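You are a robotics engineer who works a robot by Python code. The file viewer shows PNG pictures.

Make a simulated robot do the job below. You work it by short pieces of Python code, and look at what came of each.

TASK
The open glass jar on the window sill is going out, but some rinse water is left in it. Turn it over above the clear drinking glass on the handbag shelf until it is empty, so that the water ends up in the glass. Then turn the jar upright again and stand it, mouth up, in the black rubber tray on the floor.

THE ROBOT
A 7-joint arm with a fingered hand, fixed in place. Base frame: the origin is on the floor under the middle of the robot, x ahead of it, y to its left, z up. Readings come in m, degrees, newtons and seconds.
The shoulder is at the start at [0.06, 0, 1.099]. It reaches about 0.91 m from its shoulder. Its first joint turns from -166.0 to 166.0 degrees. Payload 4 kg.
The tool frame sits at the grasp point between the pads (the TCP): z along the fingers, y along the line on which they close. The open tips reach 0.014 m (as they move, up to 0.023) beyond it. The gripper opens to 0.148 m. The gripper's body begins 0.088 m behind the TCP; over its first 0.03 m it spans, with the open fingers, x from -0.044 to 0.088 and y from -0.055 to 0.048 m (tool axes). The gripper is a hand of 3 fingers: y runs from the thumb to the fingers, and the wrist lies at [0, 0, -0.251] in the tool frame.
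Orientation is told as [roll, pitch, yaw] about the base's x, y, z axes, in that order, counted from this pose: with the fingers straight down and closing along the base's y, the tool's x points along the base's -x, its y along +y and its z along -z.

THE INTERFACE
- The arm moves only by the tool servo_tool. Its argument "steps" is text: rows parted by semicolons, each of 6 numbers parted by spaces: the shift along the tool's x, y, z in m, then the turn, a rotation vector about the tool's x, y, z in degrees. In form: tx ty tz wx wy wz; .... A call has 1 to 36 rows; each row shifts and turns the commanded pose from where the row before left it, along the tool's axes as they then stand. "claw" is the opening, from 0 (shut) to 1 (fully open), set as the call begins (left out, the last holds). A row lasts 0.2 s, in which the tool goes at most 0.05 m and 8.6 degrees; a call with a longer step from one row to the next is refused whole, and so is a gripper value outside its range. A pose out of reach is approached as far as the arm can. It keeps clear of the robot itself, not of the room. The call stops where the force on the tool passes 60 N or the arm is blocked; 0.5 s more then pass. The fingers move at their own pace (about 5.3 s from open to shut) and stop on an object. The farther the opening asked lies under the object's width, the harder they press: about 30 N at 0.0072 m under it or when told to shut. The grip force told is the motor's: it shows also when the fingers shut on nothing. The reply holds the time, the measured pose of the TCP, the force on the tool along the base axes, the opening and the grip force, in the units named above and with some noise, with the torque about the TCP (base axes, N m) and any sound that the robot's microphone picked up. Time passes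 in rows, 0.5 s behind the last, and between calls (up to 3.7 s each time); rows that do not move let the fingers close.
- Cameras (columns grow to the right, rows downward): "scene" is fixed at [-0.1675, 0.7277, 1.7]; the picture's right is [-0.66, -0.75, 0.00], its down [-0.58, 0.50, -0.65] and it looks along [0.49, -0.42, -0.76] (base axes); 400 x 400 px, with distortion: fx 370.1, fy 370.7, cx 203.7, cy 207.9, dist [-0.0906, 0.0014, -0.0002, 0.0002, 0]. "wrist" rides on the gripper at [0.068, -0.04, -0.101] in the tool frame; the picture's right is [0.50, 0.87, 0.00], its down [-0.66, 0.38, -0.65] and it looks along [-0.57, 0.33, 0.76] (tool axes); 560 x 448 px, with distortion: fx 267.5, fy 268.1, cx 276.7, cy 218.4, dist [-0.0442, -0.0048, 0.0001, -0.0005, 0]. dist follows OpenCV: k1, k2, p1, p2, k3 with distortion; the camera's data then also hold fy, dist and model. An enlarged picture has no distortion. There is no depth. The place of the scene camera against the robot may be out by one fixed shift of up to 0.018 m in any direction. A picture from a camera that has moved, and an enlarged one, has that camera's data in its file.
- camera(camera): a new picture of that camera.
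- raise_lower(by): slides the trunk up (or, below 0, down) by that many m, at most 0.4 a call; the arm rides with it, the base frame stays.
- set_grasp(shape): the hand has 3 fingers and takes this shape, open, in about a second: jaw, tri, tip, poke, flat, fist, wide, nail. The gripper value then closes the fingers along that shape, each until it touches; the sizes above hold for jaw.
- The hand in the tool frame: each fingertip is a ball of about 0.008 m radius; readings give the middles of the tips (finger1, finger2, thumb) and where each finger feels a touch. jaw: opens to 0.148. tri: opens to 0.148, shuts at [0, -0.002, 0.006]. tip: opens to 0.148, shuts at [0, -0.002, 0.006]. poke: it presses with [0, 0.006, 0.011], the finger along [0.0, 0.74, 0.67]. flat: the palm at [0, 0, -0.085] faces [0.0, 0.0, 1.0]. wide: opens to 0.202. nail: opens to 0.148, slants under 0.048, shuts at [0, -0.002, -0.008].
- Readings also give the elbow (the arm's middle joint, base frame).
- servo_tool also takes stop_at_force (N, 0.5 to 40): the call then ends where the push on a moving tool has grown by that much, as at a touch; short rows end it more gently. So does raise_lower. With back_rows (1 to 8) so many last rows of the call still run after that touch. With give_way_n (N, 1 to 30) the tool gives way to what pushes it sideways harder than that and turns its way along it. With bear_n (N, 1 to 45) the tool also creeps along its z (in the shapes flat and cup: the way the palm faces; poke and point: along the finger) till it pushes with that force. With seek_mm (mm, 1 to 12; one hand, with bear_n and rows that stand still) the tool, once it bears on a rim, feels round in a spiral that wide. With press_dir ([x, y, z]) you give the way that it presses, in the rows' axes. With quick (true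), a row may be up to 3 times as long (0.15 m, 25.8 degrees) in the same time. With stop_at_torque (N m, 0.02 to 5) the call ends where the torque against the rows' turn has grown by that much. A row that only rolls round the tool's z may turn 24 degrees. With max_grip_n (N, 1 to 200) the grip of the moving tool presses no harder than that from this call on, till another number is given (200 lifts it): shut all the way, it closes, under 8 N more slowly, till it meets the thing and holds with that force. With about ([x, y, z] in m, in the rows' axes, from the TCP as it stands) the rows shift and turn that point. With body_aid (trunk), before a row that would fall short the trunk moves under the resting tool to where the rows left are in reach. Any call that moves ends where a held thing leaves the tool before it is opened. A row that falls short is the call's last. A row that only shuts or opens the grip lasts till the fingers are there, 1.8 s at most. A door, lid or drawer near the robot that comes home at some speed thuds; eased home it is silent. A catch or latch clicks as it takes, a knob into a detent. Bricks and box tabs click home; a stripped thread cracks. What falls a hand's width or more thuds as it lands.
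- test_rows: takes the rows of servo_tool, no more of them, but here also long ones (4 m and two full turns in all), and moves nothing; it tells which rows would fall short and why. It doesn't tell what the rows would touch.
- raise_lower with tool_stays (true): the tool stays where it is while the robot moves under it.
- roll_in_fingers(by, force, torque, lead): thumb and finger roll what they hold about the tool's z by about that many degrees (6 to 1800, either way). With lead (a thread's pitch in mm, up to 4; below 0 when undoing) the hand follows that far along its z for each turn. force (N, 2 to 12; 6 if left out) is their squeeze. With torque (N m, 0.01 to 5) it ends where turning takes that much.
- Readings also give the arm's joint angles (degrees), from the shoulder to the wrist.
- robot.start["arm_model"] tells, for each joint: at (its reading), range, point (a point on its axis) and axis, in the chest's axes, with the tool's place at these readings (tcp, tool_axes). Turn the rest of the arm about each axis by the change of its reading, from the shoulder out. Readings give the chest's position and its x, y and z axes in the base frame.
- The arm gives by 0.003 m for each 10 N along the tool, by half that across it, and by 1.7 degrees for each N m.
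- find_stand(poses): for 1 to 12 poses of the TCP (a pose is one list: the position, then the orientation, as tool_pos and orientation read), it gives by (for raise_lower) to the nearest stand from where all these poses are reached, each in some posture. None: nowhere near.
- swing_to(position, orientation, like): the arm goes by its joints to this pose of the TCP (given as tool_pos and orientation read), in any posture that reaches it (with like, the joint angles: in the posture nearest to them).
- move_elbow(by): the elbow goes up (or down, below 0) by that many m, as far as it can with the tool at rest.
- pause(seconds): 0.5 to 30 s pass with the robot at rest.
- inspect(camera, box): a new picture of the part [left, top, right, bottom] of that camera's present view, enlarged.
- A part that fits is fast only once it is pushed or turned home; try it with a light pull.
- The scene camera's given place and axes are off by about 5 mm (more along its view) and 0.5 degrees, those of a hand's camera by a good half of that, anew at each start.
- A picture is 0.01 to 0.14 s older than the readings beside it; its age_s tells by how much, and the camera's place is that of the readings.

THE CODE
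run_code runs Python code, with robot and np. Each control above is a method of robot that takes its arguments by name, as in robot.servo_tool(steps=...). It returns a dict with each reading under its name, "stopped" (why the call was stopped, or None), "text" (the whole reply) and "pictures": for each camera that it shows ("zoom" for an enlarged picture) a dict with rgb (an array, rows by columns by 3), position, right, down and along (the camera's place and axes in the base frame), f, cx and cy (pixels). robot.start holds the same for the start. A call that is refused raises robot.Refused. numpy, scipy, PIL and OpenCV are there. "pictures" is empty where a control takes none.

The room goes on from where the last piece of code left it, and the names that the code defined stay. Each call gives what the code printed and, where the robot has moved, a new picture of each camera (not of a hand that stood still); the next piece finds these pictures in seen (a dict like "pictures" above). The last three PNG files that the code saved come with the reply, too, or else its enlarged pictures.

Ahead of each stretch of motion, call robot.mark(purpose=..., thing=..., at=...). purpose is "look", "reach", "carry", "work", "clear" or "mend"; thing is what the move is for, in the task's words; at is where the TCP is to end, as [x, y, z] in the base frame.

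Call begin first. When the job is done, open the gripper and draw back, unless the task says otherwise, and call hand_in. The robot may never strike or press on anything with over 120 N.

Request:
begin()

```text
The code runs in /workdir/runs/start0.
time_s: 0.0
tool_pos: [0.1978, 0.343, 1.2139]
orientation: [0.0, 0.1, 0.1]
contact_force: [-0.5, 0.5, -0.2]
torque: [0.0, 0.0, 0.0]
grip_width: 0.1479
grip_force: 0.1
shape: jaw
fingertips: [[0.0708, 0.041, 0.0056], [-0.0711, 0.0405, 0.0064], [0.0005, -0.082, 0.0065]]
joint angles: [-60.5, 1.6, 8.0, 89.3, -0.2, 89.1, -21.6]
elbow: [0.0759, 0.0424, 1.4373]
trunk travel left (down, up): [-0.534, 0.056]
chest position: [-0.0001, 0.0, 1.0991]
chest axes: [[1.0, 0.0002, 0.0], [-0.0002, 1.0, -0.0001], [0.0, 0.0001, 1.0]]
at 0 s; pictures: scene, wrist
```

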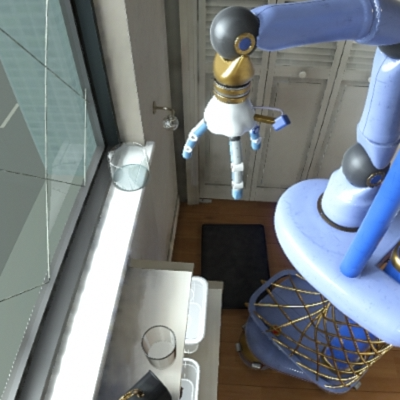

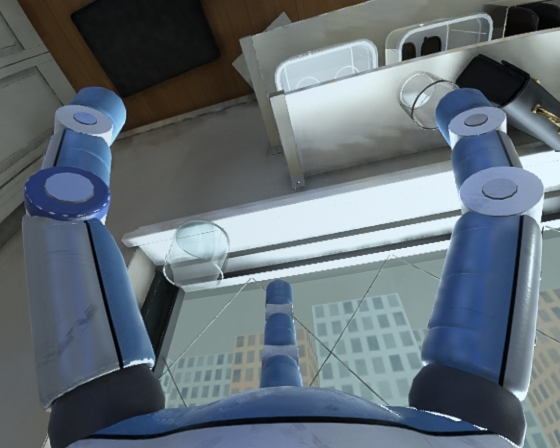

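```python
import json
from PIL import Image
s=robot.start
for k,v in s.items():
    if k!='pictures': print(k, v)
for c,p in s['pictures'].items():
    print(c,{k:v for k,v in p.items() if k!='rgb'})
Image.fromarray(s['pictures']['scene']['rgb']).resize((1200,1200),Image.LANCZOS).save('scene.png')
Image.fromarray(s['pictures']['wrist']['rgb']).resize((1400,1120),Image.LANCZOS).save('wrist.png')
```

```text
stopped None
text time_s: 0.0
tool_pos: [0.1978, 0.343, 1.2139]
orientation: [0.0, 0.1, 0.1]
contact_force: [-0.5, 0.5, -0.2]
torque: [0.0, 0.0, 0.0]
grip_width: 0.1479
grip_force: 0.1
shape: jaw
fingertips: [[0.0708, 0.041, 0.0056], [-0.0711, 0.0405, 0.0064], [0.0005, -0.082, 0.0065]]
joint angles: [-60.5, 1.6, 8.0, 89.3, -0.2, 89.1, -21.6]
elbow: [0.0759, 0.0424, 1.4373]
trunk travel left (down, up): [-0.534, 0.056]
chest position: [-0.0001, 0.0, 1.0991]
chest axes: [[1.0, 0.0002, 0.0], [-0.0002, 1.0, -0.0001], [0.0, 0.0001, 1.0]]
time_s 0.0
tool_pos [0.1978, 0.343, 1.2139]
orientation [0.0, 0.1, 0.1]
contact_force [-0.5, 0.5, -0.2]
torque [0.0, 0.0, 0.0]
grip_width 0.1479
grip_force 0.1
shape jaw
fingertips [[0.0708, 0.041, 0.0056], [-0.0711, 0.0405, 0.0064], [0.0005, -0.082, 0.0065]]
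joint angles [-60.5, 1.6, 8.0, 89.3, -0.2, 89.1, -21.6]
elbow [0.0759, 0.0424, 1.4373]
trunk travel left (down, up) [-0.534, 0.056]
chest position [-0.0001, 0.0, 1.0991]
chest axes [[1.0, 0.0002, 0.0], [-0.0002, 1.0, -0.0001], [0.0, 0.0001, 1.0]]
arm_model {'at': [-60.45, 1.58, 7.96, 89.34, -0.22, 89.1, -21.59], 'range': [[-164.0, 164.0], [-84.0, 118.0], [-147.0, 147.0], [2.0, 147.0], [-164.0, 164.0], [-115.0, 115.0], [-172.0, 172.0]], 'point': [[0.06, -0.0001, -0.1617], [0.06, -0.0002, 0.0002], [0.0614, 0.0023, 0.1011], [0.078, 0.0418, 0.3357], [0.1164, 0.1385, 0.3706], [0.1973, 0.3429, 0.3671], [0.1973, 0.343, 0.2971]], 'axis': [[0.0, 0.0001, -1.0], [-0.87, 0.4931, 0.0001], [0.0136, 0.0238, 0.9996], [-0.9298, 0.368, 0.0039], [0.3679, 0.9297, -0.0157], [-0.9298, 0.368, 0.0001], [-0.0001, 0.0, -1.0]], 'slides': [False, False, False, False, False, False, False], 'tcp': [0.1973, 0.343, 0.1164], 'tool_axes': [[-1.0, -0.0001, 0.0001], [-0.0001, 1.0, 0.0], [-0.0001, 0.0, -1.0]]}
scene {'position': array([-0.1675,  0.7277,  1.7   ]), 'right': array([-0.6571, -0.7538,  0.    ]), 'down': array([-0.5754,  0.5016, -0.646 ]), 'along': array([ 0.487 , -0.4245, -0.7633]), 'f': 370.1, 'cx': 203.7, 'cy': 207.9, 'fy': 370.7, 'dist': array([-0.0906,  0.0014, -0.0002,  0.0002,  0.    ]), 'model': 'radial', 'age_s': 0.109}
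wrist {'position': array([0.1281, 0.3044, 1.3188]), 'right': array([-0.4996,  0.8662,  0.0013]), 'down': array([0.6555, 0.3772, 0.6543]), 'along': array([ 0.5662,  0.3278, -0.7562]), 'f': 267.5, 'cx': 276.7, 'cy': 218.4, 'fy': 268.1, 'dist': array([-0.0442, -0.0048,  0.0001, -0.0005,  0.    ]), 'model': 'radial', 'age_s': 0.094}
at 0 s; pictures: scene.png, wrist.png
```

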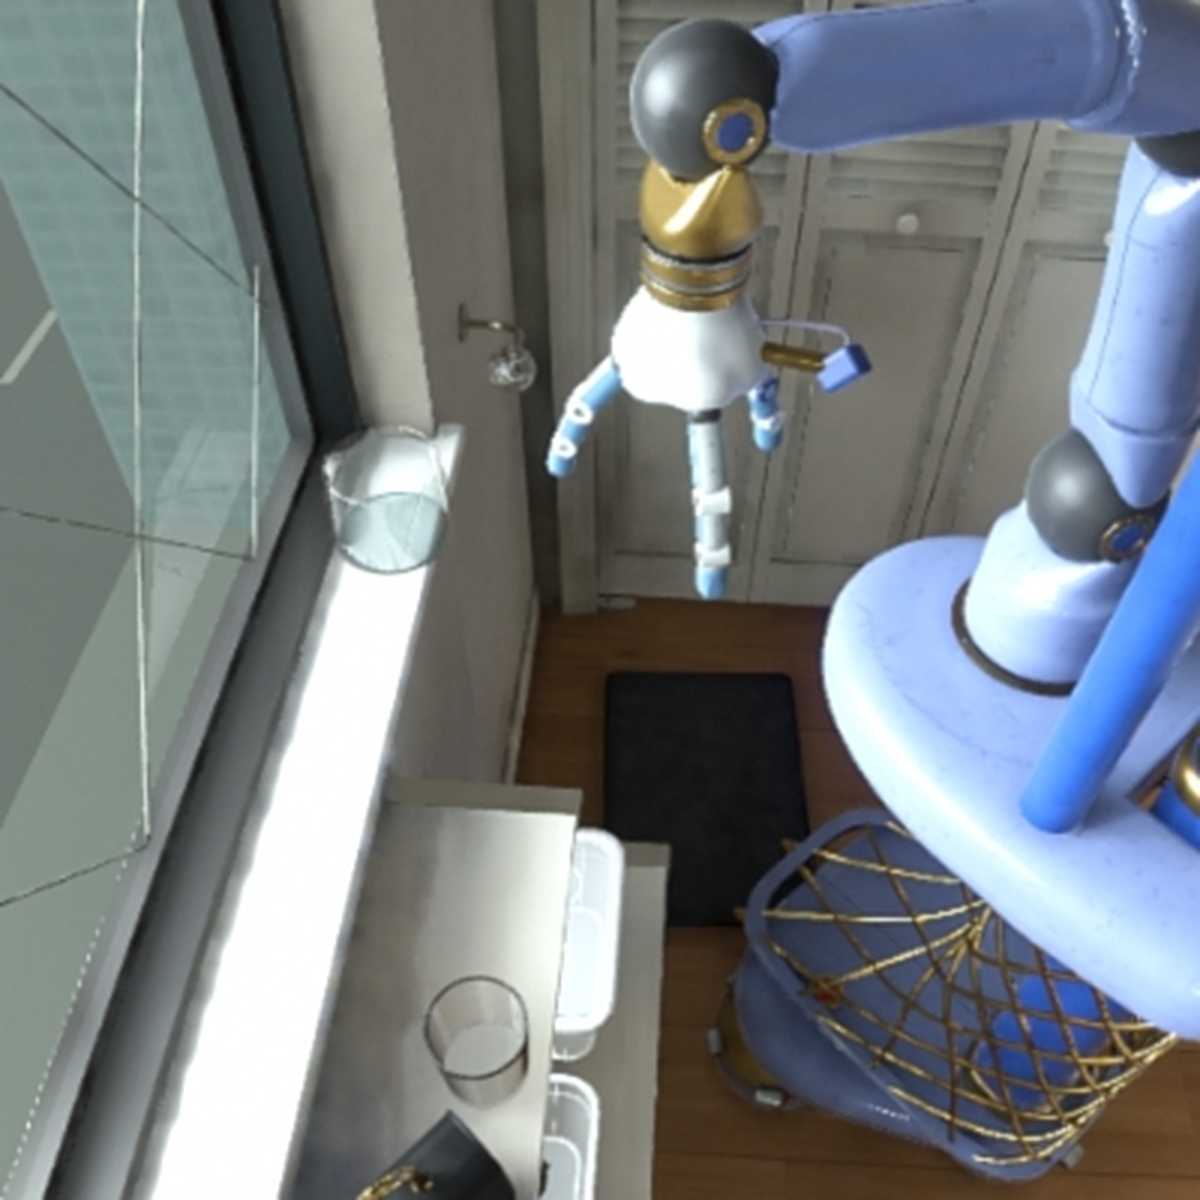

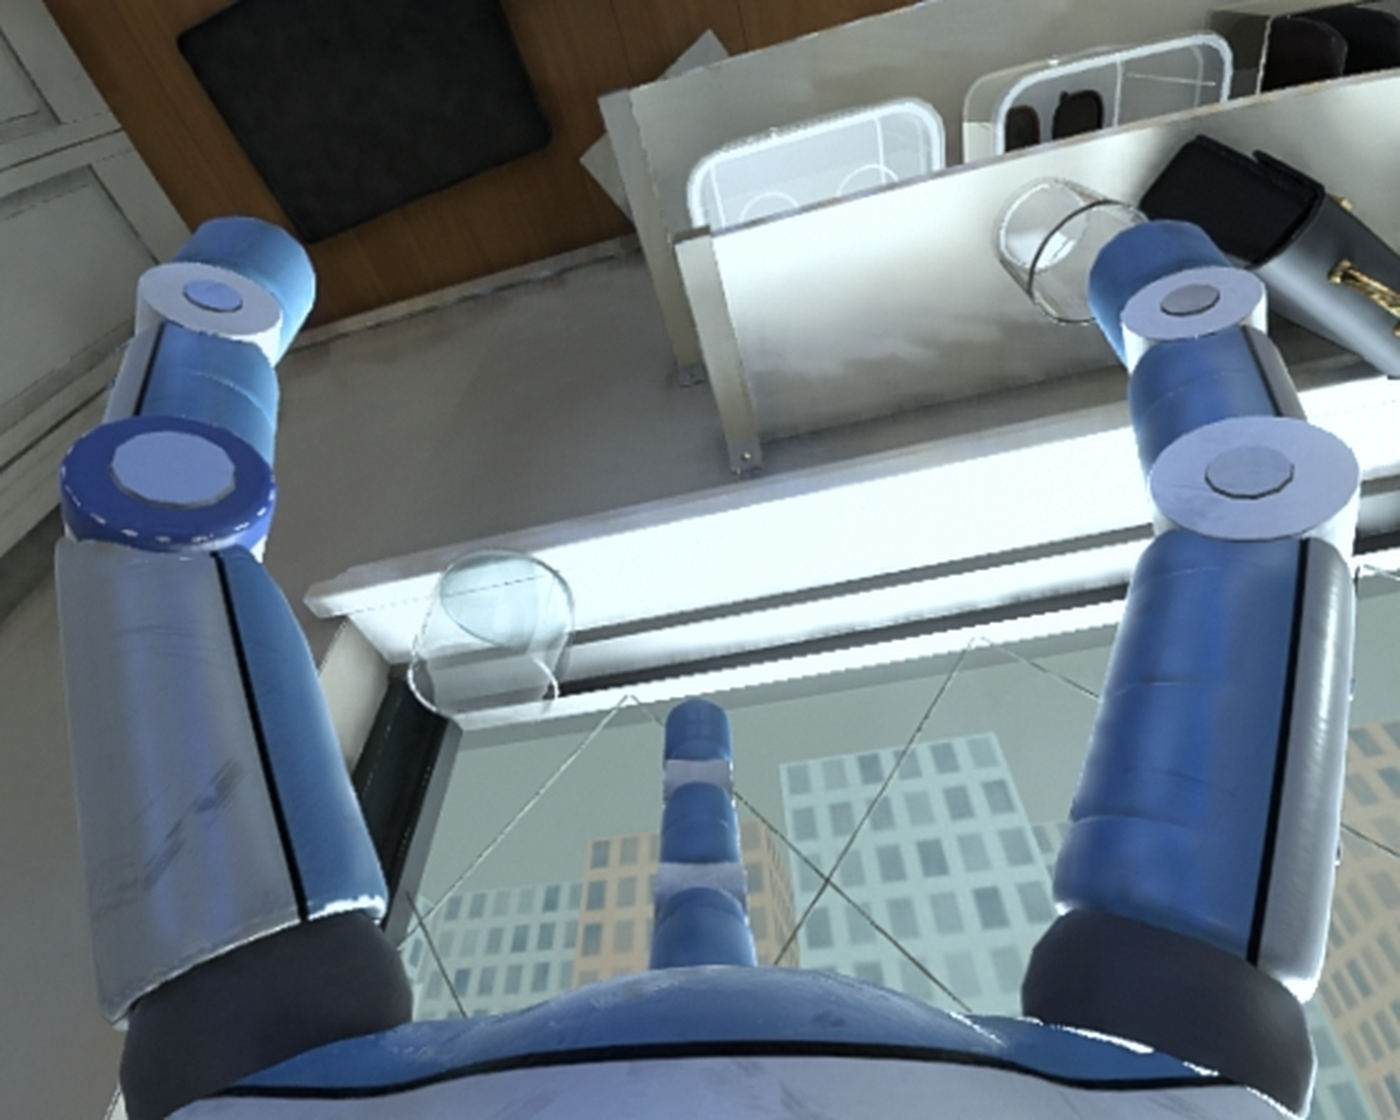

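```python
Z={}
def zoom(name,cam,box):
    r=robot.inspect(camera=cam,box=box)
    p=r['pictures']['zoom']; Z[name]=p
    print(name,p['rgb'].shape,{k:v for k,v in p.items() if k!='rgb'})
    Image.fromarray(p['rgb']).save(name+'.png')
    return p
zoom('sj','scene',[95,130,165,200])
zoom('wj','wrist',[150,205,250,305])
```

```text
sj (400, 400, 3) {'position': array([-0.1675,  0.7277,  1.7   ]), 'right': array([-0.6571, -0.7538,  0.    ]), 'down': array([-0.5754,  0.5016, -0.646 ]), 'along': array([ 0.487 , -0.4245, -0.7633]), 'f': 2077.1, 'cx': 617.3, 'cy': 443.1, 'age_s': 0.109}
wj (445, 560, 3) {'position': array([0.1281, 0.3044, 1.3188]), 'right': array([-0.4996,  0.8662,  0.0013]), 'down': array([0.6555, 0.3772, 0.6543]), 'along': array([ 0.5662,  0.3278, -0.7562]), 'f': 1178.0, 'cx': 621.7, 'cy': 59.2, 'age_s': 0.094}
at 0 s; pictures: sj.png, wj.png
```

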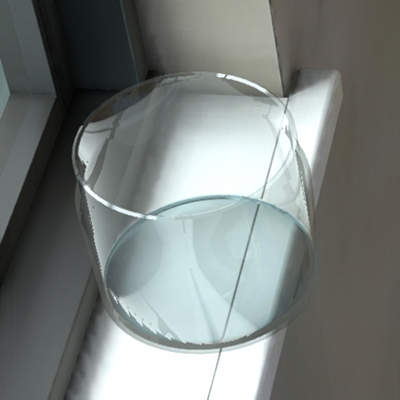

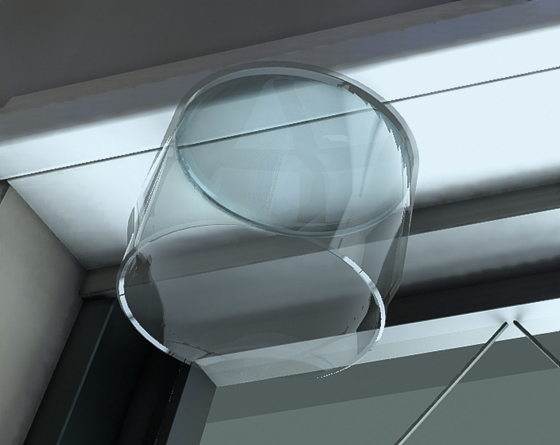

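```python
zoom('sg','scene',[125,312,195,382])
zoom('wg','wrist',[380,50,480,150])
zoom('st','scene',[180,205,300,325])
```

```text
sg (400, 400, 3) {'position': array([-0.1675,  0.7277,  1.7   ]), 'right': array([-0.6571, -0.7538,  0.    ]), 'down': array([-0.5754,  0.5016, -0.646 ]), 'along': array([ 0.487 , -0.4245, -0.7633]), 'f': 2008.5, 'cx': 442.7, 'cy': -568.3, 'age_s': 0.109}
wg (445, 560, 3) {'position': array([0.1281, 0.3044, 1.3188]), 'right': array([-0.4996,  0.8662,  0.0013]), 'down': array([0.6555, 0.3772, 0.6543]), 'along': array([ 0.5662,  0.3278, -0.7562]), 'f': 1094.7, 'cx': -374.1, 'cy': 727.3, 'age_s': 0.094}
st (400, 400, 3) {'position': array([-0.1675,  0.7277,  1.7   ]), 'right': array([-0.6571, -0.7538,  0.    ]), 'down': array([-0.5754,  0.5016, -0.646 ]), 'along': array([ 0.487 , -0.4245, -0.7633]), 'f': 1216.1, 'cx': 78.7, 'cy': 9.5, 'age_s': 0.109}
at 0 s; pictures: sg.png, wg.png, st.png
```

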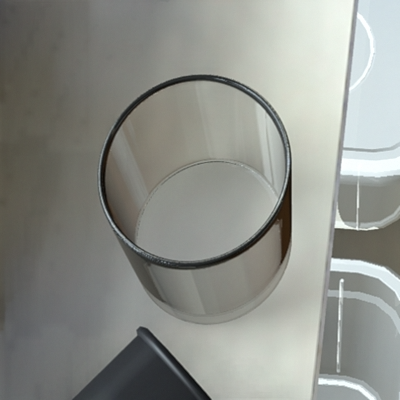

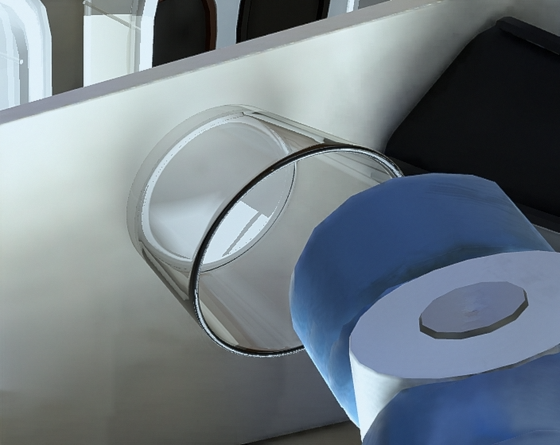

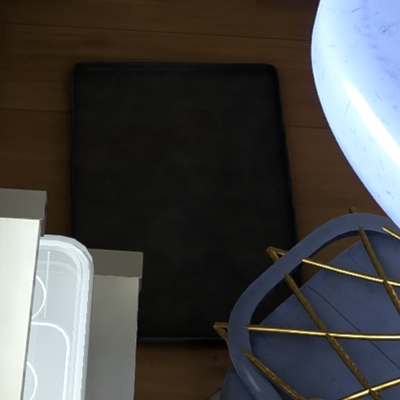

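```python
import cv2
from PIL import ImageDraw
def grid(p,name,k=3,step=50,gain=1.0):
    a=np.clip(p['rgb'].astype(float)*gain,0,255).astype(np.uint8)
    im=Image.fromarray(a).resize((a.shape[1]*k,a.shape[0]*k),Image.BICUBIC)
    im.save(name); return im
grid(Z['sj'],'a.png');grid(Z['wj'],'b.png')
def ray(p,u,v):
    fy=p.get('fy',p['f'])
    if 'dist' in p and p['dist'] is not None:
        K=np.array([[p['f'],0,p['cx']],[0,fy,p['cy']],[0,0,1]])
        x,y=cv2.undistortPoints(np.array([[[u,v]]],float),K,np.array(p['dist'],float))[0,0]
    else:
        x=(u-p['cx'])/p['f']; y=(v-p['cy'])/fy
    d=x*np.array(p['right'])+y*np.array(p['down'])+np.array(p['along'])
    return np.array(p['position']),d/np.linalg.norm(d)
def proj(p,P):
    P=np.atleast_2d(P)-np.array(p['position'])
    z=P@np.array(p['along']); x=P@np.array(p['right'])/z; y=P@np.array(p['down'])/z
    if 'dist' in p and p['dist'] is not None:
        k1,k2,p1,p2,k3=p['dist']; r2=x*x+y*y; f=1+k1*r2+k2*r2**2+k3*r2**3
        x,y=x*f+2*p1*x*y+p2*(r2+2*x*x), y*f+p1*(r2+2*y*y)+2*p2*x*y
    return np.stack([p['cx']+p['f']*x,p['cy']+p.get('fy',p['f'])*y],1)
def tri(*obs):
    A=np.zeros((3,3));b=np.zeros(3);R=[]
    for p,u,v in obs:
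        o,d=ray(p,u,v); M=np.eye(3)-np.outer(d,d);A+=M;b+=M@o;R.append((o,M))
    X=np.linalg.solve(A,b)
    return X,[float(np.linalg.norm(M@(X-o))) for o,M in R]
def onz(p,u,v,z):
    o,d=ray(p,u,v); return o+d*(z-o[2])/d[2]
```

```text
at 0 s; pictures: a.png, b.png
```

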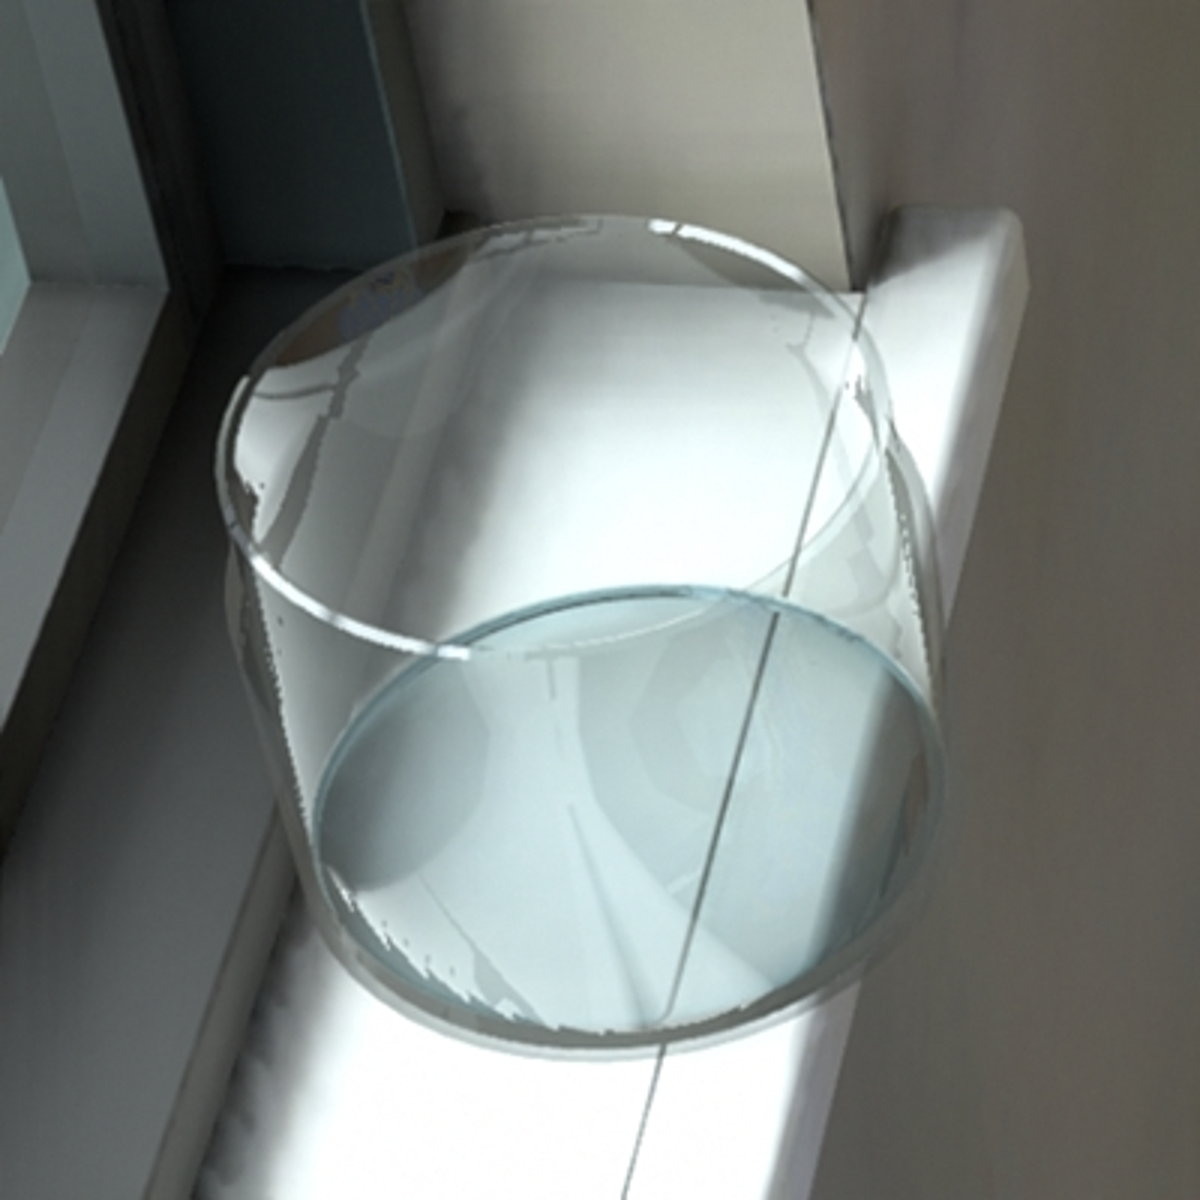

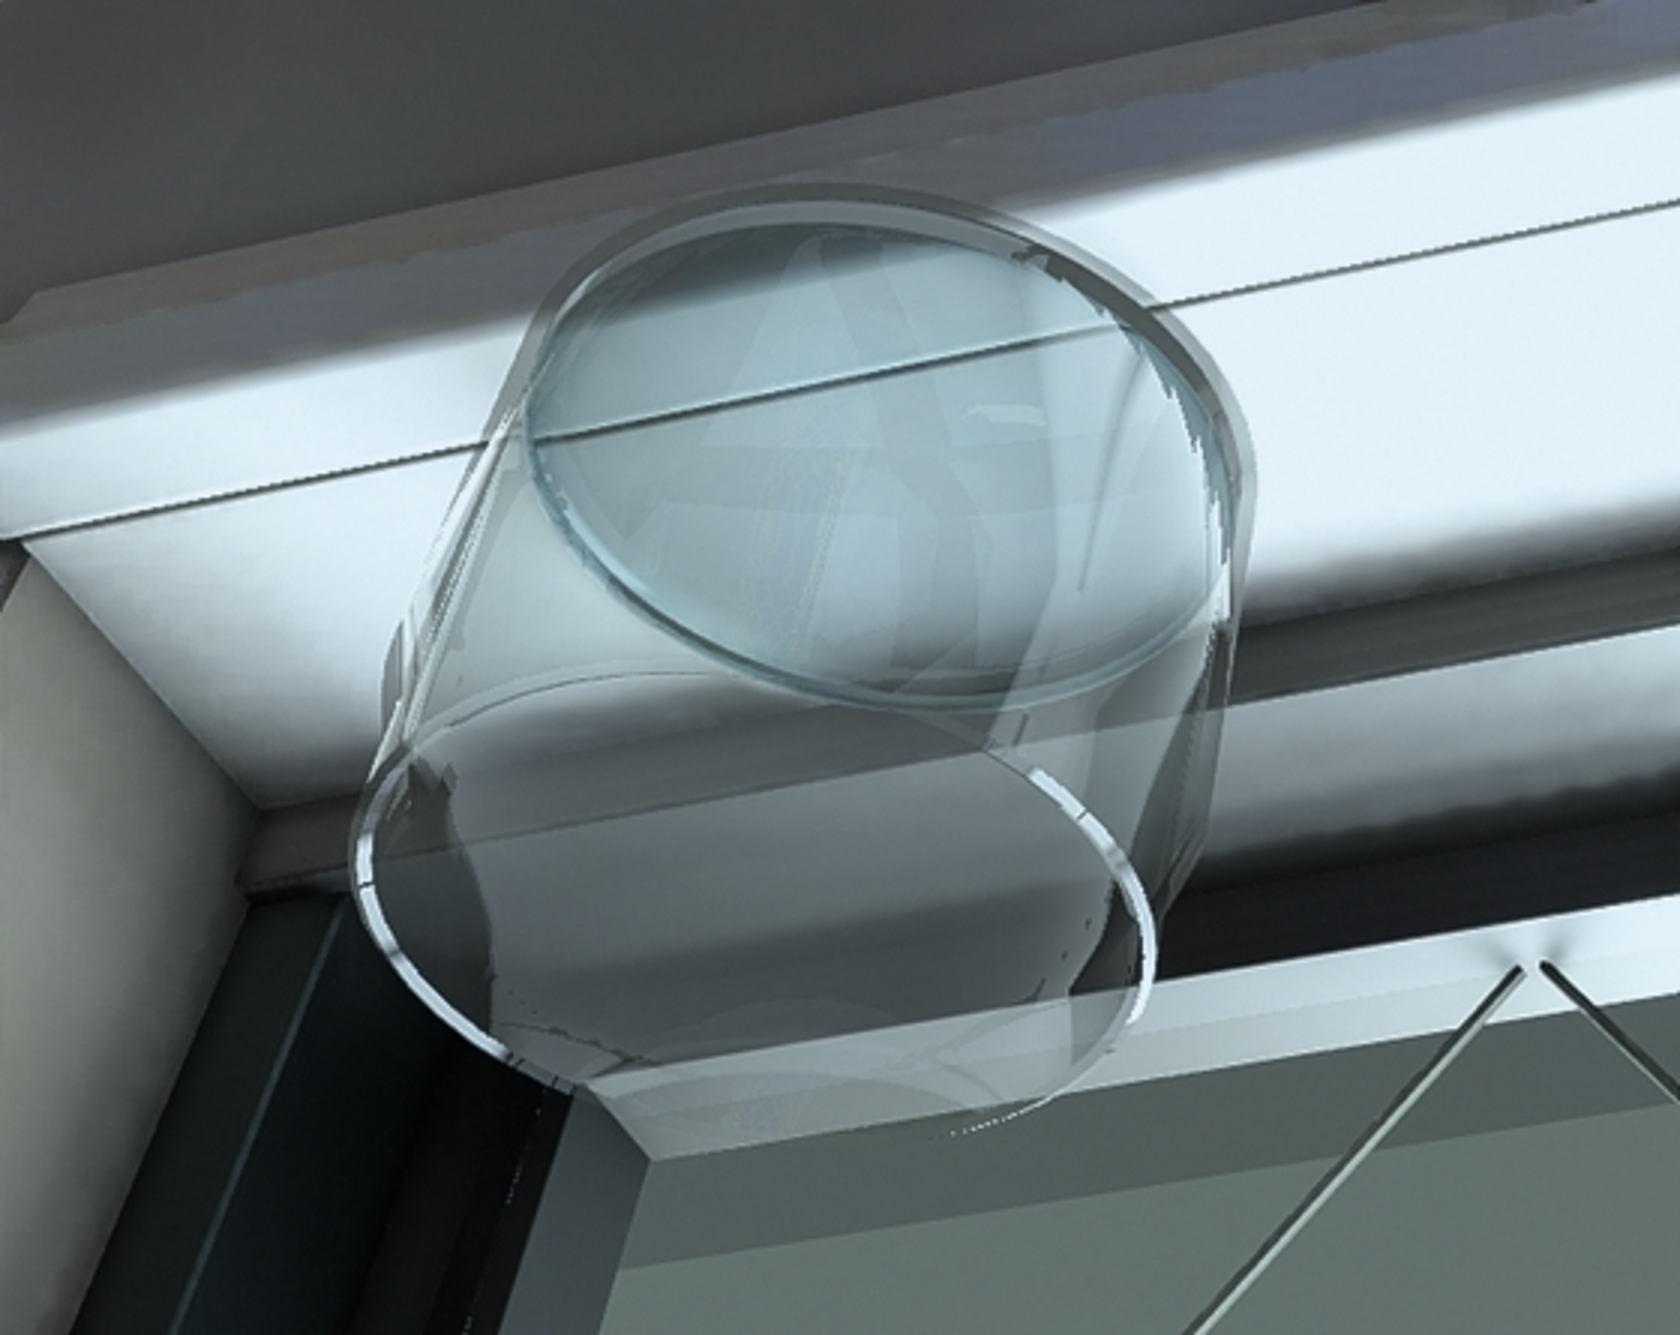

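```python
from scipy.optimize import least_squares
def up(pts,k=3): return [((u+.5)/k-.5,(v+.5)/k-.5) for u,v in pts]
def circfit(obs,x0):
    def res(x):
        r=[]
        for p,pts in obs:
            for u,v in pts:
                P=onz(p,u,v,x[2]); r.append(np.hypot(P[0]-x[0],P[1]-x[1])-x[3])
        return r
    s=least_squares(res,x0); return s.x,np.std(s.fun)
jr_s=up([(216,460),(240,380),(330,295),(450,236),(600,213),(700,226),(800,270),(870,345),(893,420),(860,515),(780,580),(600,648),(470,660),(350,634),(260,575),(225,515)])
jr_w=up([(350,850),(375,780),(450,712),(560,668),(700,657),(1040,768),(1125,860),(1158,960),(1135,1030),(1060,1097),(960,1133),(580,1095),(500,1060),(400,975),(362,910)])
print('rim',circfit([(Z['sj'],jr_s),(Z['wj'],jr_w)],[0.5,0.4,1.0,0.05]))
jw_s=up([(315,830),(350,725),(440,645),(550,598),(660,584),(780,600),(880,655),(935,735),(940,800),(900,895),(800,985),(650,1030),(520,1025),(400,975),(335,905)])
jw_w=up([(526,430),(560,325),(650,258),(800,222),(950,238),(1100,300),(1200,410),(1232,520),(1190,625),(1080,690),(950,712),(800,695),(660,630),(565,540)])
print('water',circfit([(Z['sj'],jw_s),(Z['wj'],jw_w)],[0.5,0.4,1.0,0.05]))
jb_s=up([(320,935),(380,1000),(480,1045),(600,1063),(720,1050),(820,1008),(900,935)])
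jb_w=up([(545,300),(620,232),(720,192),(820,182),(950,198),(1060,243),(1160,310),(1230,395),(1257,480)])
print('base',circfit([(Z['sj'],jb_s),(Z['wj'],jb_w)],[0.5,0.4,1.0,0.05]))
print('sill wall corner',tri((Z['sj'],*up([(862,293)])[0]),(Z['wj'],*up([(22,541)])[0])))
print('frame corner',tri((Z['sj'],*up([(168,290)])[0]),(Z['wj'],*up([(585,1083)])[0])))
print('pane corner',tri((Z['sj'],*up([(33,283)])[0]),(Z['wj'],*up([(651,1160)])[0])))
grid(Z['sg'],'a.png');grid(Z['wg'],'b.png')
```

```text
rim (array([0.56824187, 0.37380119, 1.00231569, 0.05625848]), np.float64(0.0008412367235017342))
water (array([0.56960246, 0.37345837, 0.91372475, 0.05647261]), np.float64(0.0010435031602122494))
base (array([0.5683368 , 0.37265813, 0.91023941, 0.06006242]), np.float64(0.0012672767764560187))
sill wall corner (array([0.6744831 , 0.25220632, 0.89696774]), [0.0002626907443830542, 0.00026269074438308815])
frame corner (array([0.71346852, 0.37512714, 0.94143516]), [0.00038565367280567626, 0.00038565367280565804])
pane corner (array([0.73191666, 0.39293901, 0.94113052]), [0.0002914139811716193, 0.0002914139811714972])
at 0 s; pictures: a.png, b.png
```

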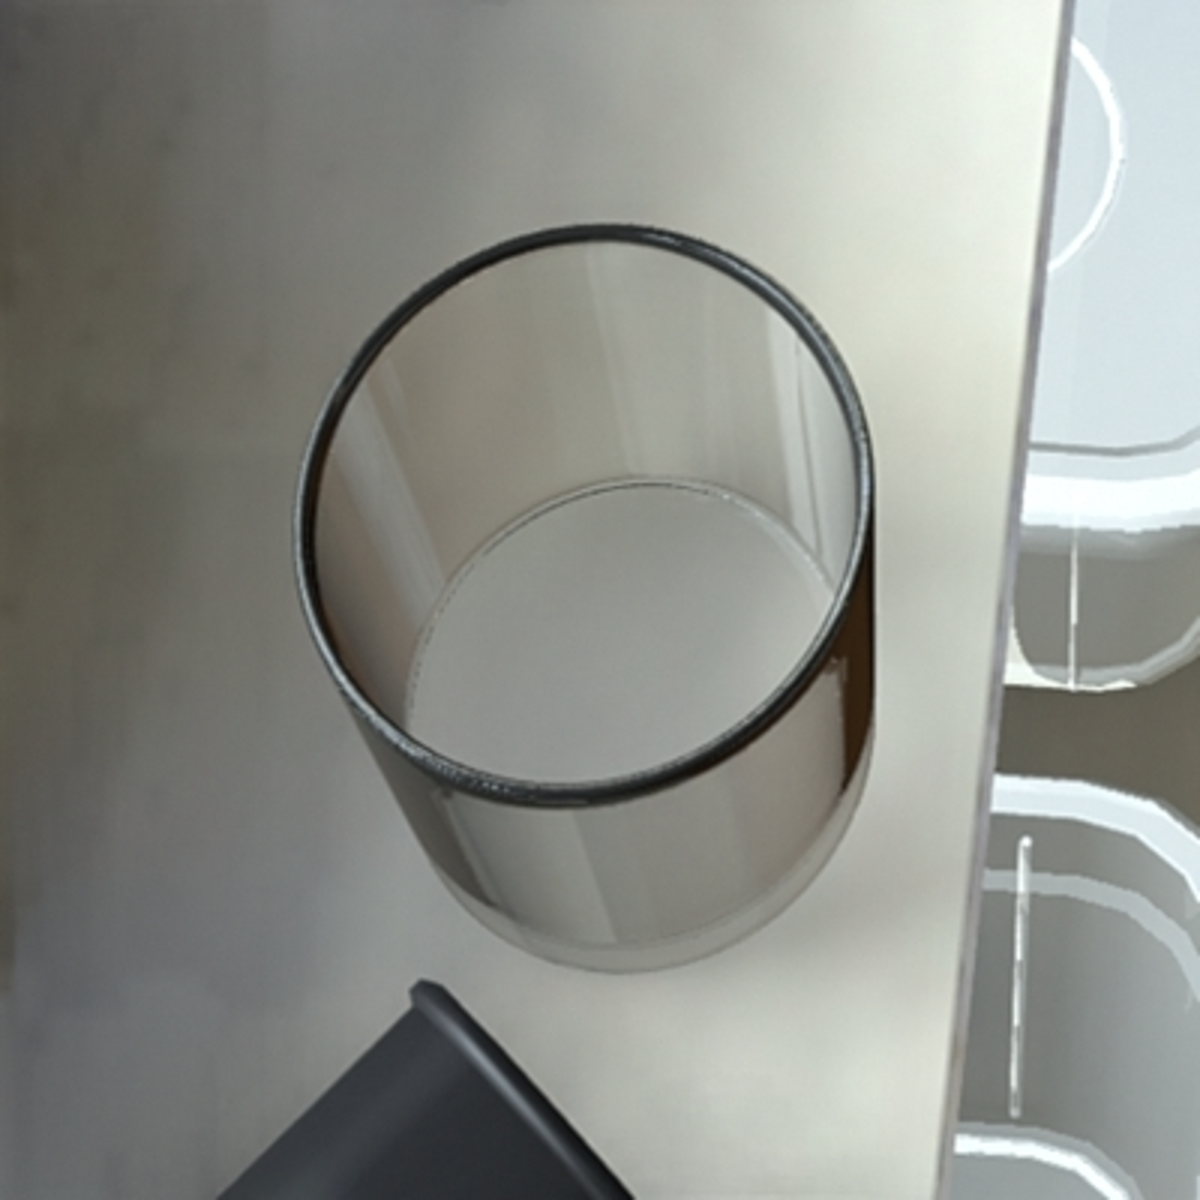

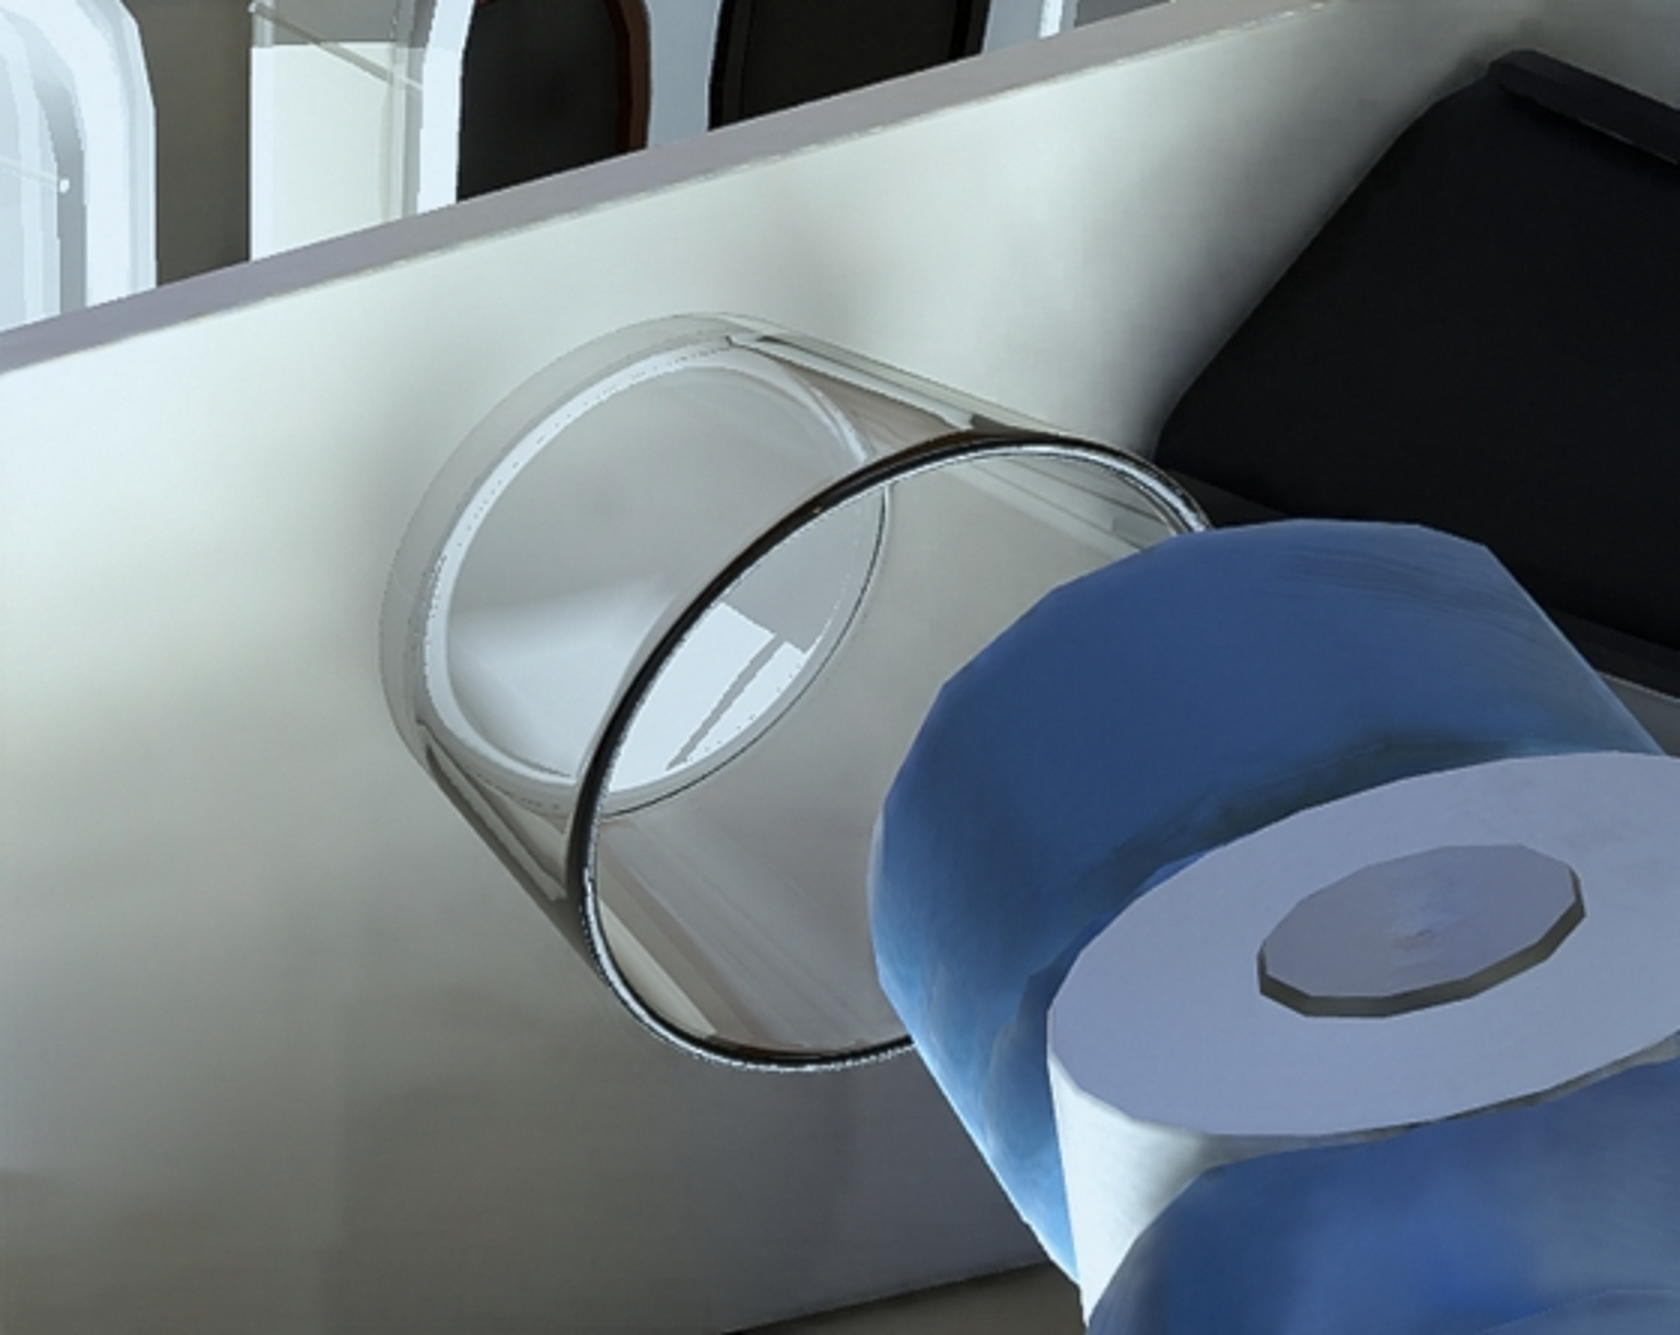

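```python
gr_s=up([(293,530),(315,420),(380,320),(480,250),(600,223),(700,238),(790,292),(850,375),(875,480),(855,600),(790,700),(700,770),(560,805),(450,785),(360,720),(310,630)])
gr_w=up([(572,860),(595,745),(660,630),(760,530),(880,460),(1020,432),(1120,448),(1200,510),(600,975),(680,1048),(800,1072),(900,1055)])
print('grim',circfit([(Z['sg'],gr_s),(Z['wg'],gr_w)],[0.1,0.6,0.8,0.05]))
gb_s=up([(440,885),(500,937),(560,963),(630,974),(700,962),(770,925),(830,860),(865,780)])
gb_w=up([(405,745),(380,650),(400,550),(450,460),(530,378),(620,328),(710,312)])
print('gbase',circfit([(Z['sg'],gb_s),(Z['wg'],gb_w)],[0.1,0.6,0.7,0.05]))
S=robot.start['pictures']['scene'];W=robot.start['pictures']['wrist']
def T(a,b): return tri((S,*up([a],3)[0]),(W,*up([b],2.5)[0]))
print('shelf front corner',T((577,815),(711,236)))
print('shelf end corner',T((582,791),(675,243)))
print('lower shelf corner',T((670,845),(598,100)))
print('tray far left',T((606,673),(308,245)))
print('tray far right',T((792,674),(176,40)))
for uv in [(73,63),(276,64),(140,342),(220,342),(72,230),(297,240)]:
    print(uv,onz(Z['st'],*uv,0.015))
for uv in [(176,40),(308,245),(554,143),(497,0)]:
    print(uv,onz(W,*up([uv],2.5)[0],0.015))
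zoom('wt','wrist',[60,0,230,120])
zoom('wb','wrist',[440,30,560,170])
zoom('ss','scene',[60,240,220,400])
grid(Z['wt'],'a.png',2,gain=2);grid(Z['wb'],'b.png',2,gain=1.3);grid(Z['ss'],'c.png',3)
```

```text
grim (array([0.12290037, 0.6043746 , 0.87574249, 0.04019256]), np.float64(0.003455711487931512))
gbase (array([0.11500966, 0.62134734, 0.61417972, 0.05208488]), np.float64(0.014214328240949568))
shelf front corner (array([0.25714727, 0.39550943, 0.78116978]), [0.005330629526941748, 0.005330629526941787])
shelf end corner (array([0.27571602, 0.37419387, 0.77898019]), [0.004969427785599319, 0.004969427785599276])
lower shelf corner (array([0.24739949, 0.27403775, 0.59466222]), [0.004774625554722132, 0.004774625554722181])
tray far left (array([ 0.86085738, -0.15946558, -0.05959393]), [0.006397632403041866, 0.006397632403041616])
tray far right (array([ 0.5950188 , -0.4096622 , -0.01154066]), [0.005337187968423377, 0.005337187968423202])
(73, 63) [ 0.82165227 -0.12127028  0.015     ]
(276, 64) [ 0.58669307 -0.38744476  0.015     ]
(140, 342) [0.36413157 0.14444364 0.015     ]
(220, 342) [0.28663931 0.05554748 0.015     ]
(72, 230) [0.57179595 0.097286   0.015     ]
(297, 240) [ 0.32708179 -0.15640146  0.015     ]
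(176, 40) [ 0.58177969 -0.39890225  0.015     ]
(308, 245) [ 0.81477123 -0.13561527  0.015     ]
(554, 143) [0.43073683 0.20682824 0.015     ]
(497, 0) [0.28859361 0.05047406 0.015     ]
wt (445, 560, 3) {'position': array([0.1281, 0.3044, 1.3188]), 'right': array([-0.4996,  0.8662,  0.0013]), 'down': array([0.6555, 0.3772, 0.6543]), 'along': array([ 0.5662,  0.3278, -0.7562]), 'f': 796.2, 'cx': 700.0, 'cy': 722.3, 'age_s': 0.094}
wb (445, 560, 3) {'position': array([0.1281, 0.3044, 1.3188]), 'right': array([-0.4996,  0.8662,  0.0013]), 'down': array([0.6555, 0.3772, 0.6543]), 'along': array([ 0.5662,  0.3278, -0.7562]), 'f': 733.0, 'cx': -368.5, 'cy': 580.4, 'age_s': 0.094}
ss (400, 400, 3) {'position': array([-0.1675,  0.7277,  1.7   ]), 'right': array([-0.6571, -0.7538,  0.    ]), 'down': array([-0.5754,  0.5016, -0.646 ]), 'along': array([ 0.487 , -0.4245, -0.7633]), 'f': 881.0, 'cx': 358.5, 'cy': -76.5, 'age_s': 0.109}
at 0 s; pictures: a.png, b.png, c.png
```

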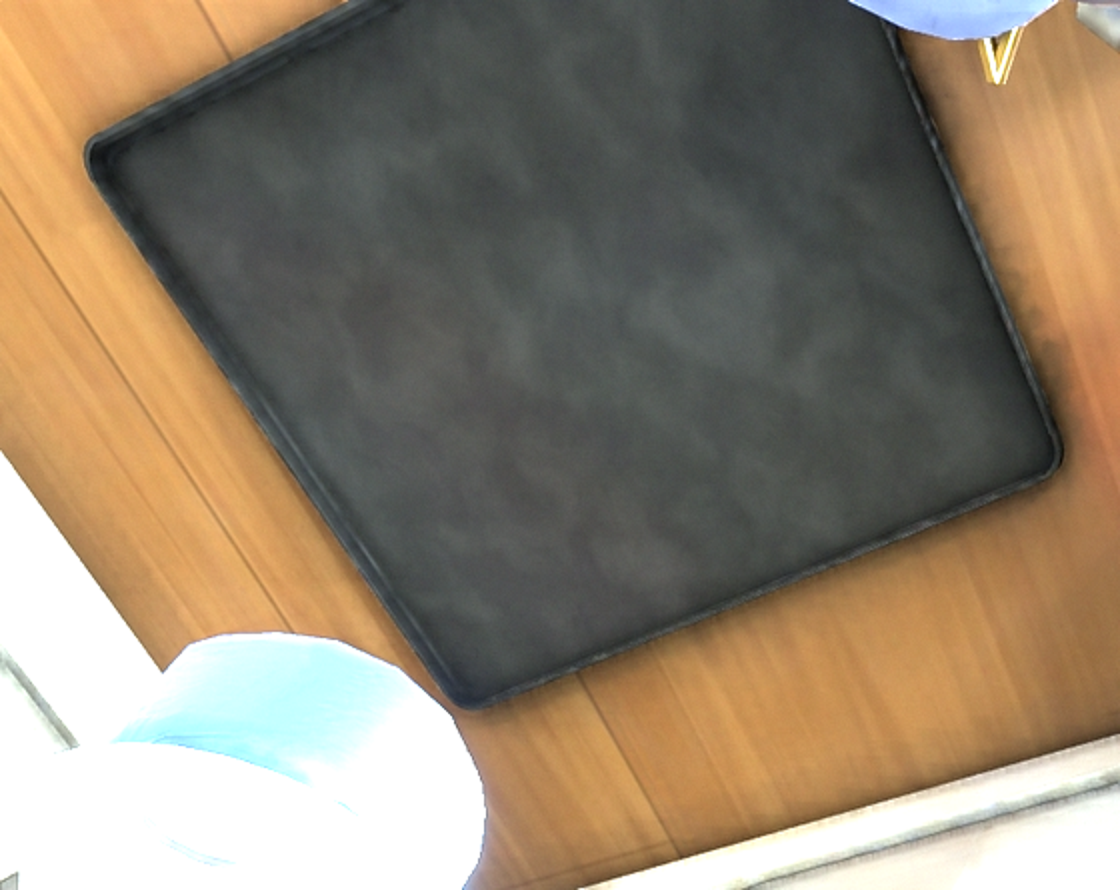

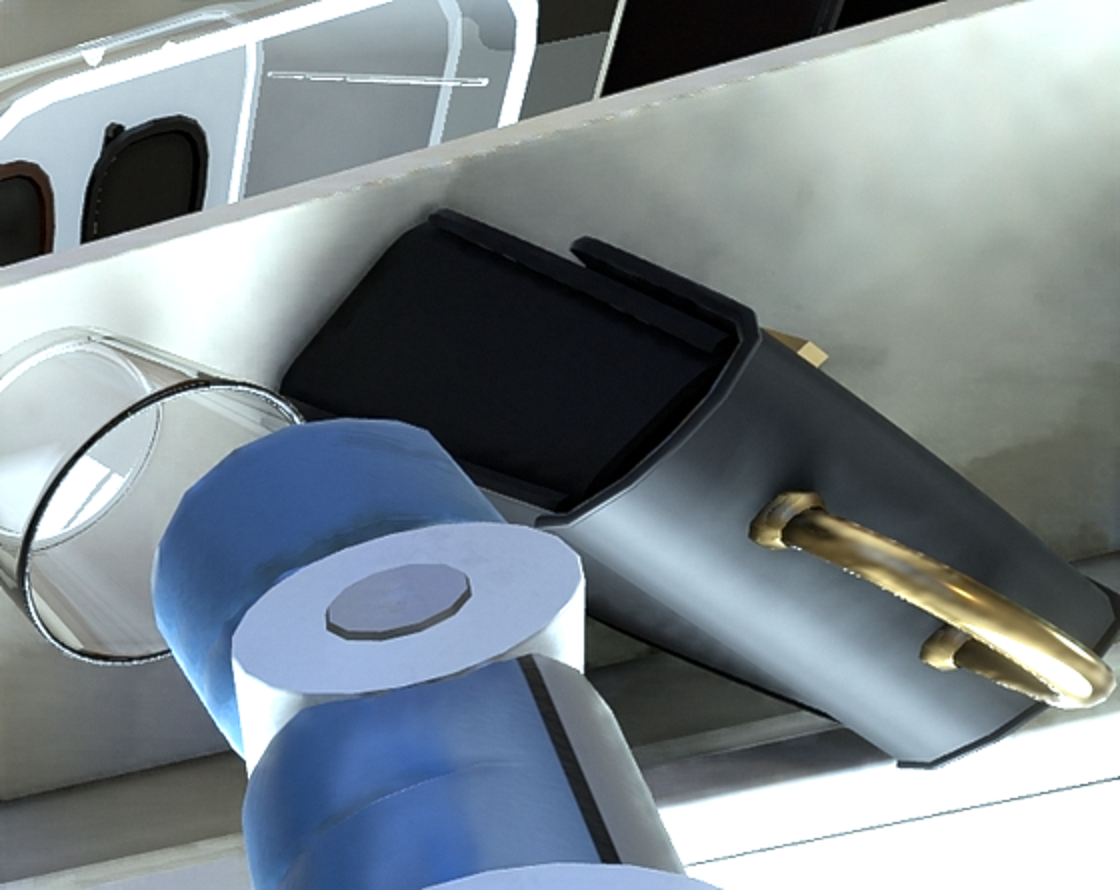

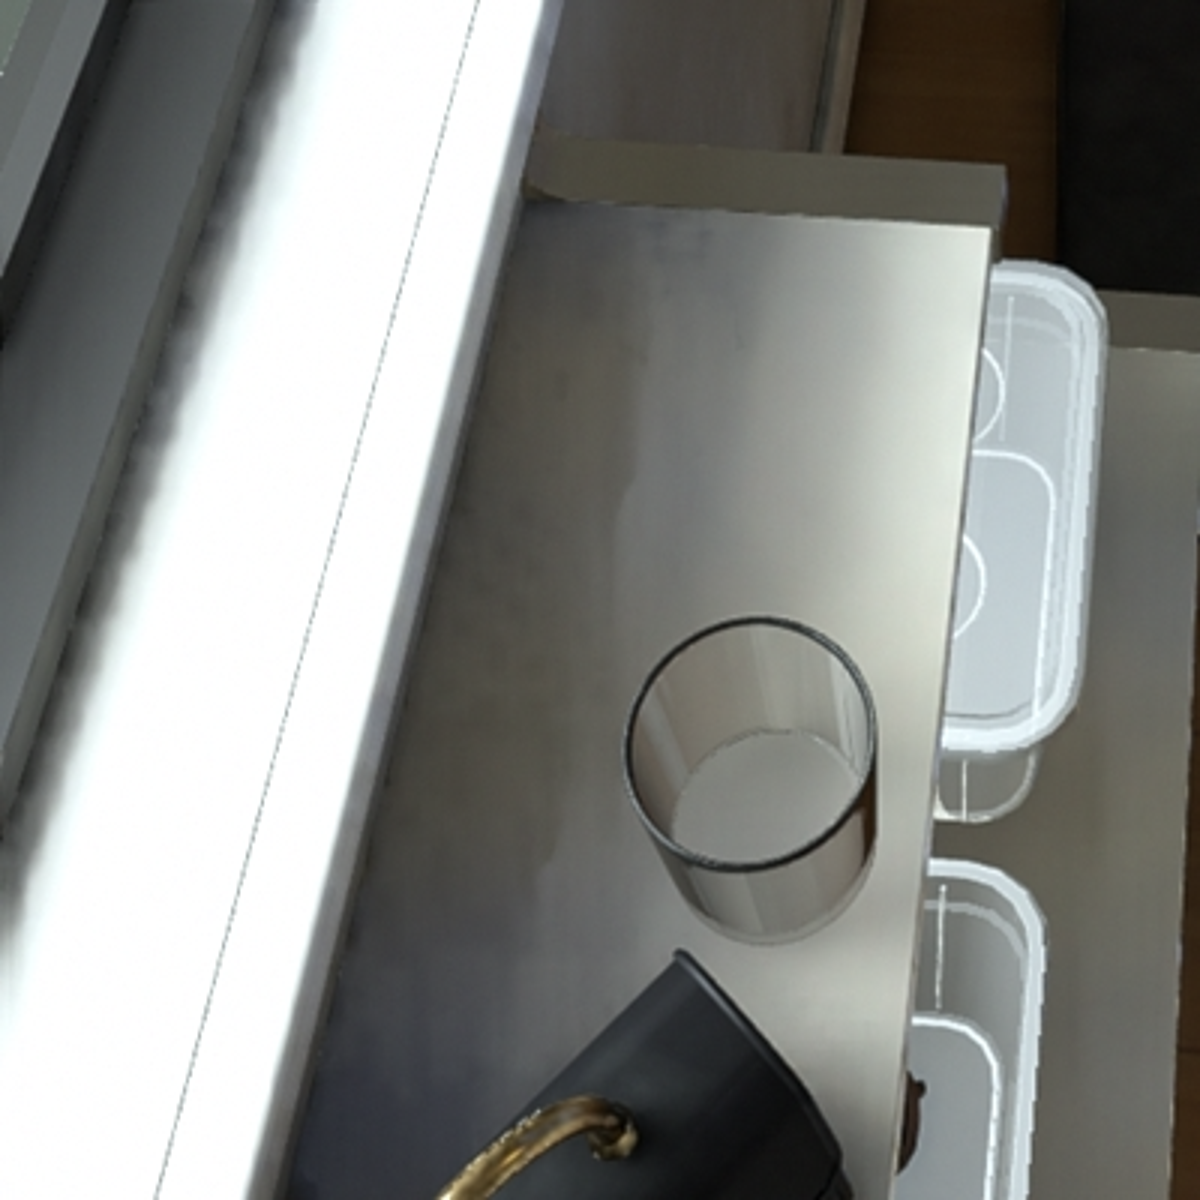

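```python
from scipy.spatial.transform import Rotation as Rot
R0=np.diag([-1.,1,-1])
def Rof(o): return Rot.from_euler('xyz',o,degrees=True).as_matrix()@R0
def oof(R): return Rot.from_matrix(R@R0.T).as_euler('xyz',degrees=True)
zoom('sh','scene',[170,85,300,215])
zoom('sc1','scene',[165,250,235,320])
zoom('wc1','wrist',[225,25,315,115])
st=robot.start
Rt=Rof(st['orientation']);pt=np.array(st['tool_pos'])
tips=np.array(st['fingertips'])@Rt.T+pt
im=grid(Z['sh'],'a.png');d=ImageDraw.Draw(im)
for P in list(tips)+[W['position']]:
    u,v=(proj(Z['sh'],P)[0]+.5)*3-.5; r=0.008*Z['sh']['f']/((P-S['position'])@S['along'])*3
    d.ellipse([u-r,v-r,u+r,v+r],outline='red');print(u,v,r)
im.save('a.png');grid(Z['sc1'],'b.png',2);grid(Z['wc1'],'c.png',2)
```

```text
sh (400, 400, 3) {'position': array([-0.1675,  0.7277,  1.7   ]), 'right': array([-0.6571, -0.7538,  0.    ]), 'down': array([-0.5754,  0.5016, -0.646 ]), 'along': array([ 0.487 , -0.4245, -0.7633]), 'f': 1122.3, 'cx': 103.2, 'cy': 378.2, 'age_s': 0.109}
sc1 (400, 400, 3) {'position': array([-0.1675,  0.7277,  1.7   ]), 'right': array([-0.6571, -0.7538,  0.    ]), 'down': array([-0.5754,  0.5016, -0.646 ]), 'along': array([ 0.487 , -0.4245, -0.7633]), 'f': 2087.7, 'cx': 221.3, 'cy': -237.4, 'age_s': 0.109}
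wc1 (445, 560, 3) {'position': array([0.1281, 0.3044, 1.3188]), 'right': array([-0.4996,  0.8662,  0.0013]), 'down': array([0.6555, 0.3772, 0.6543]), 'along': array([ 0.5662,  0.3278, -0.7562]), 'f': 1259.5, 'cx': 312.0, 'cy': 934.3, 'age_s': 0.094}
643.5209884951146 1012.4248062984799 40.53115702042443
185.28652852943037 652.4483744650066 36.66812986356791
812.172417058939 571.9707390688501 35.82584311513646
994.50428354353 389.7087733371171 43.82429340135998
at 0 s; pictures: a.png, b.png, c.png
```

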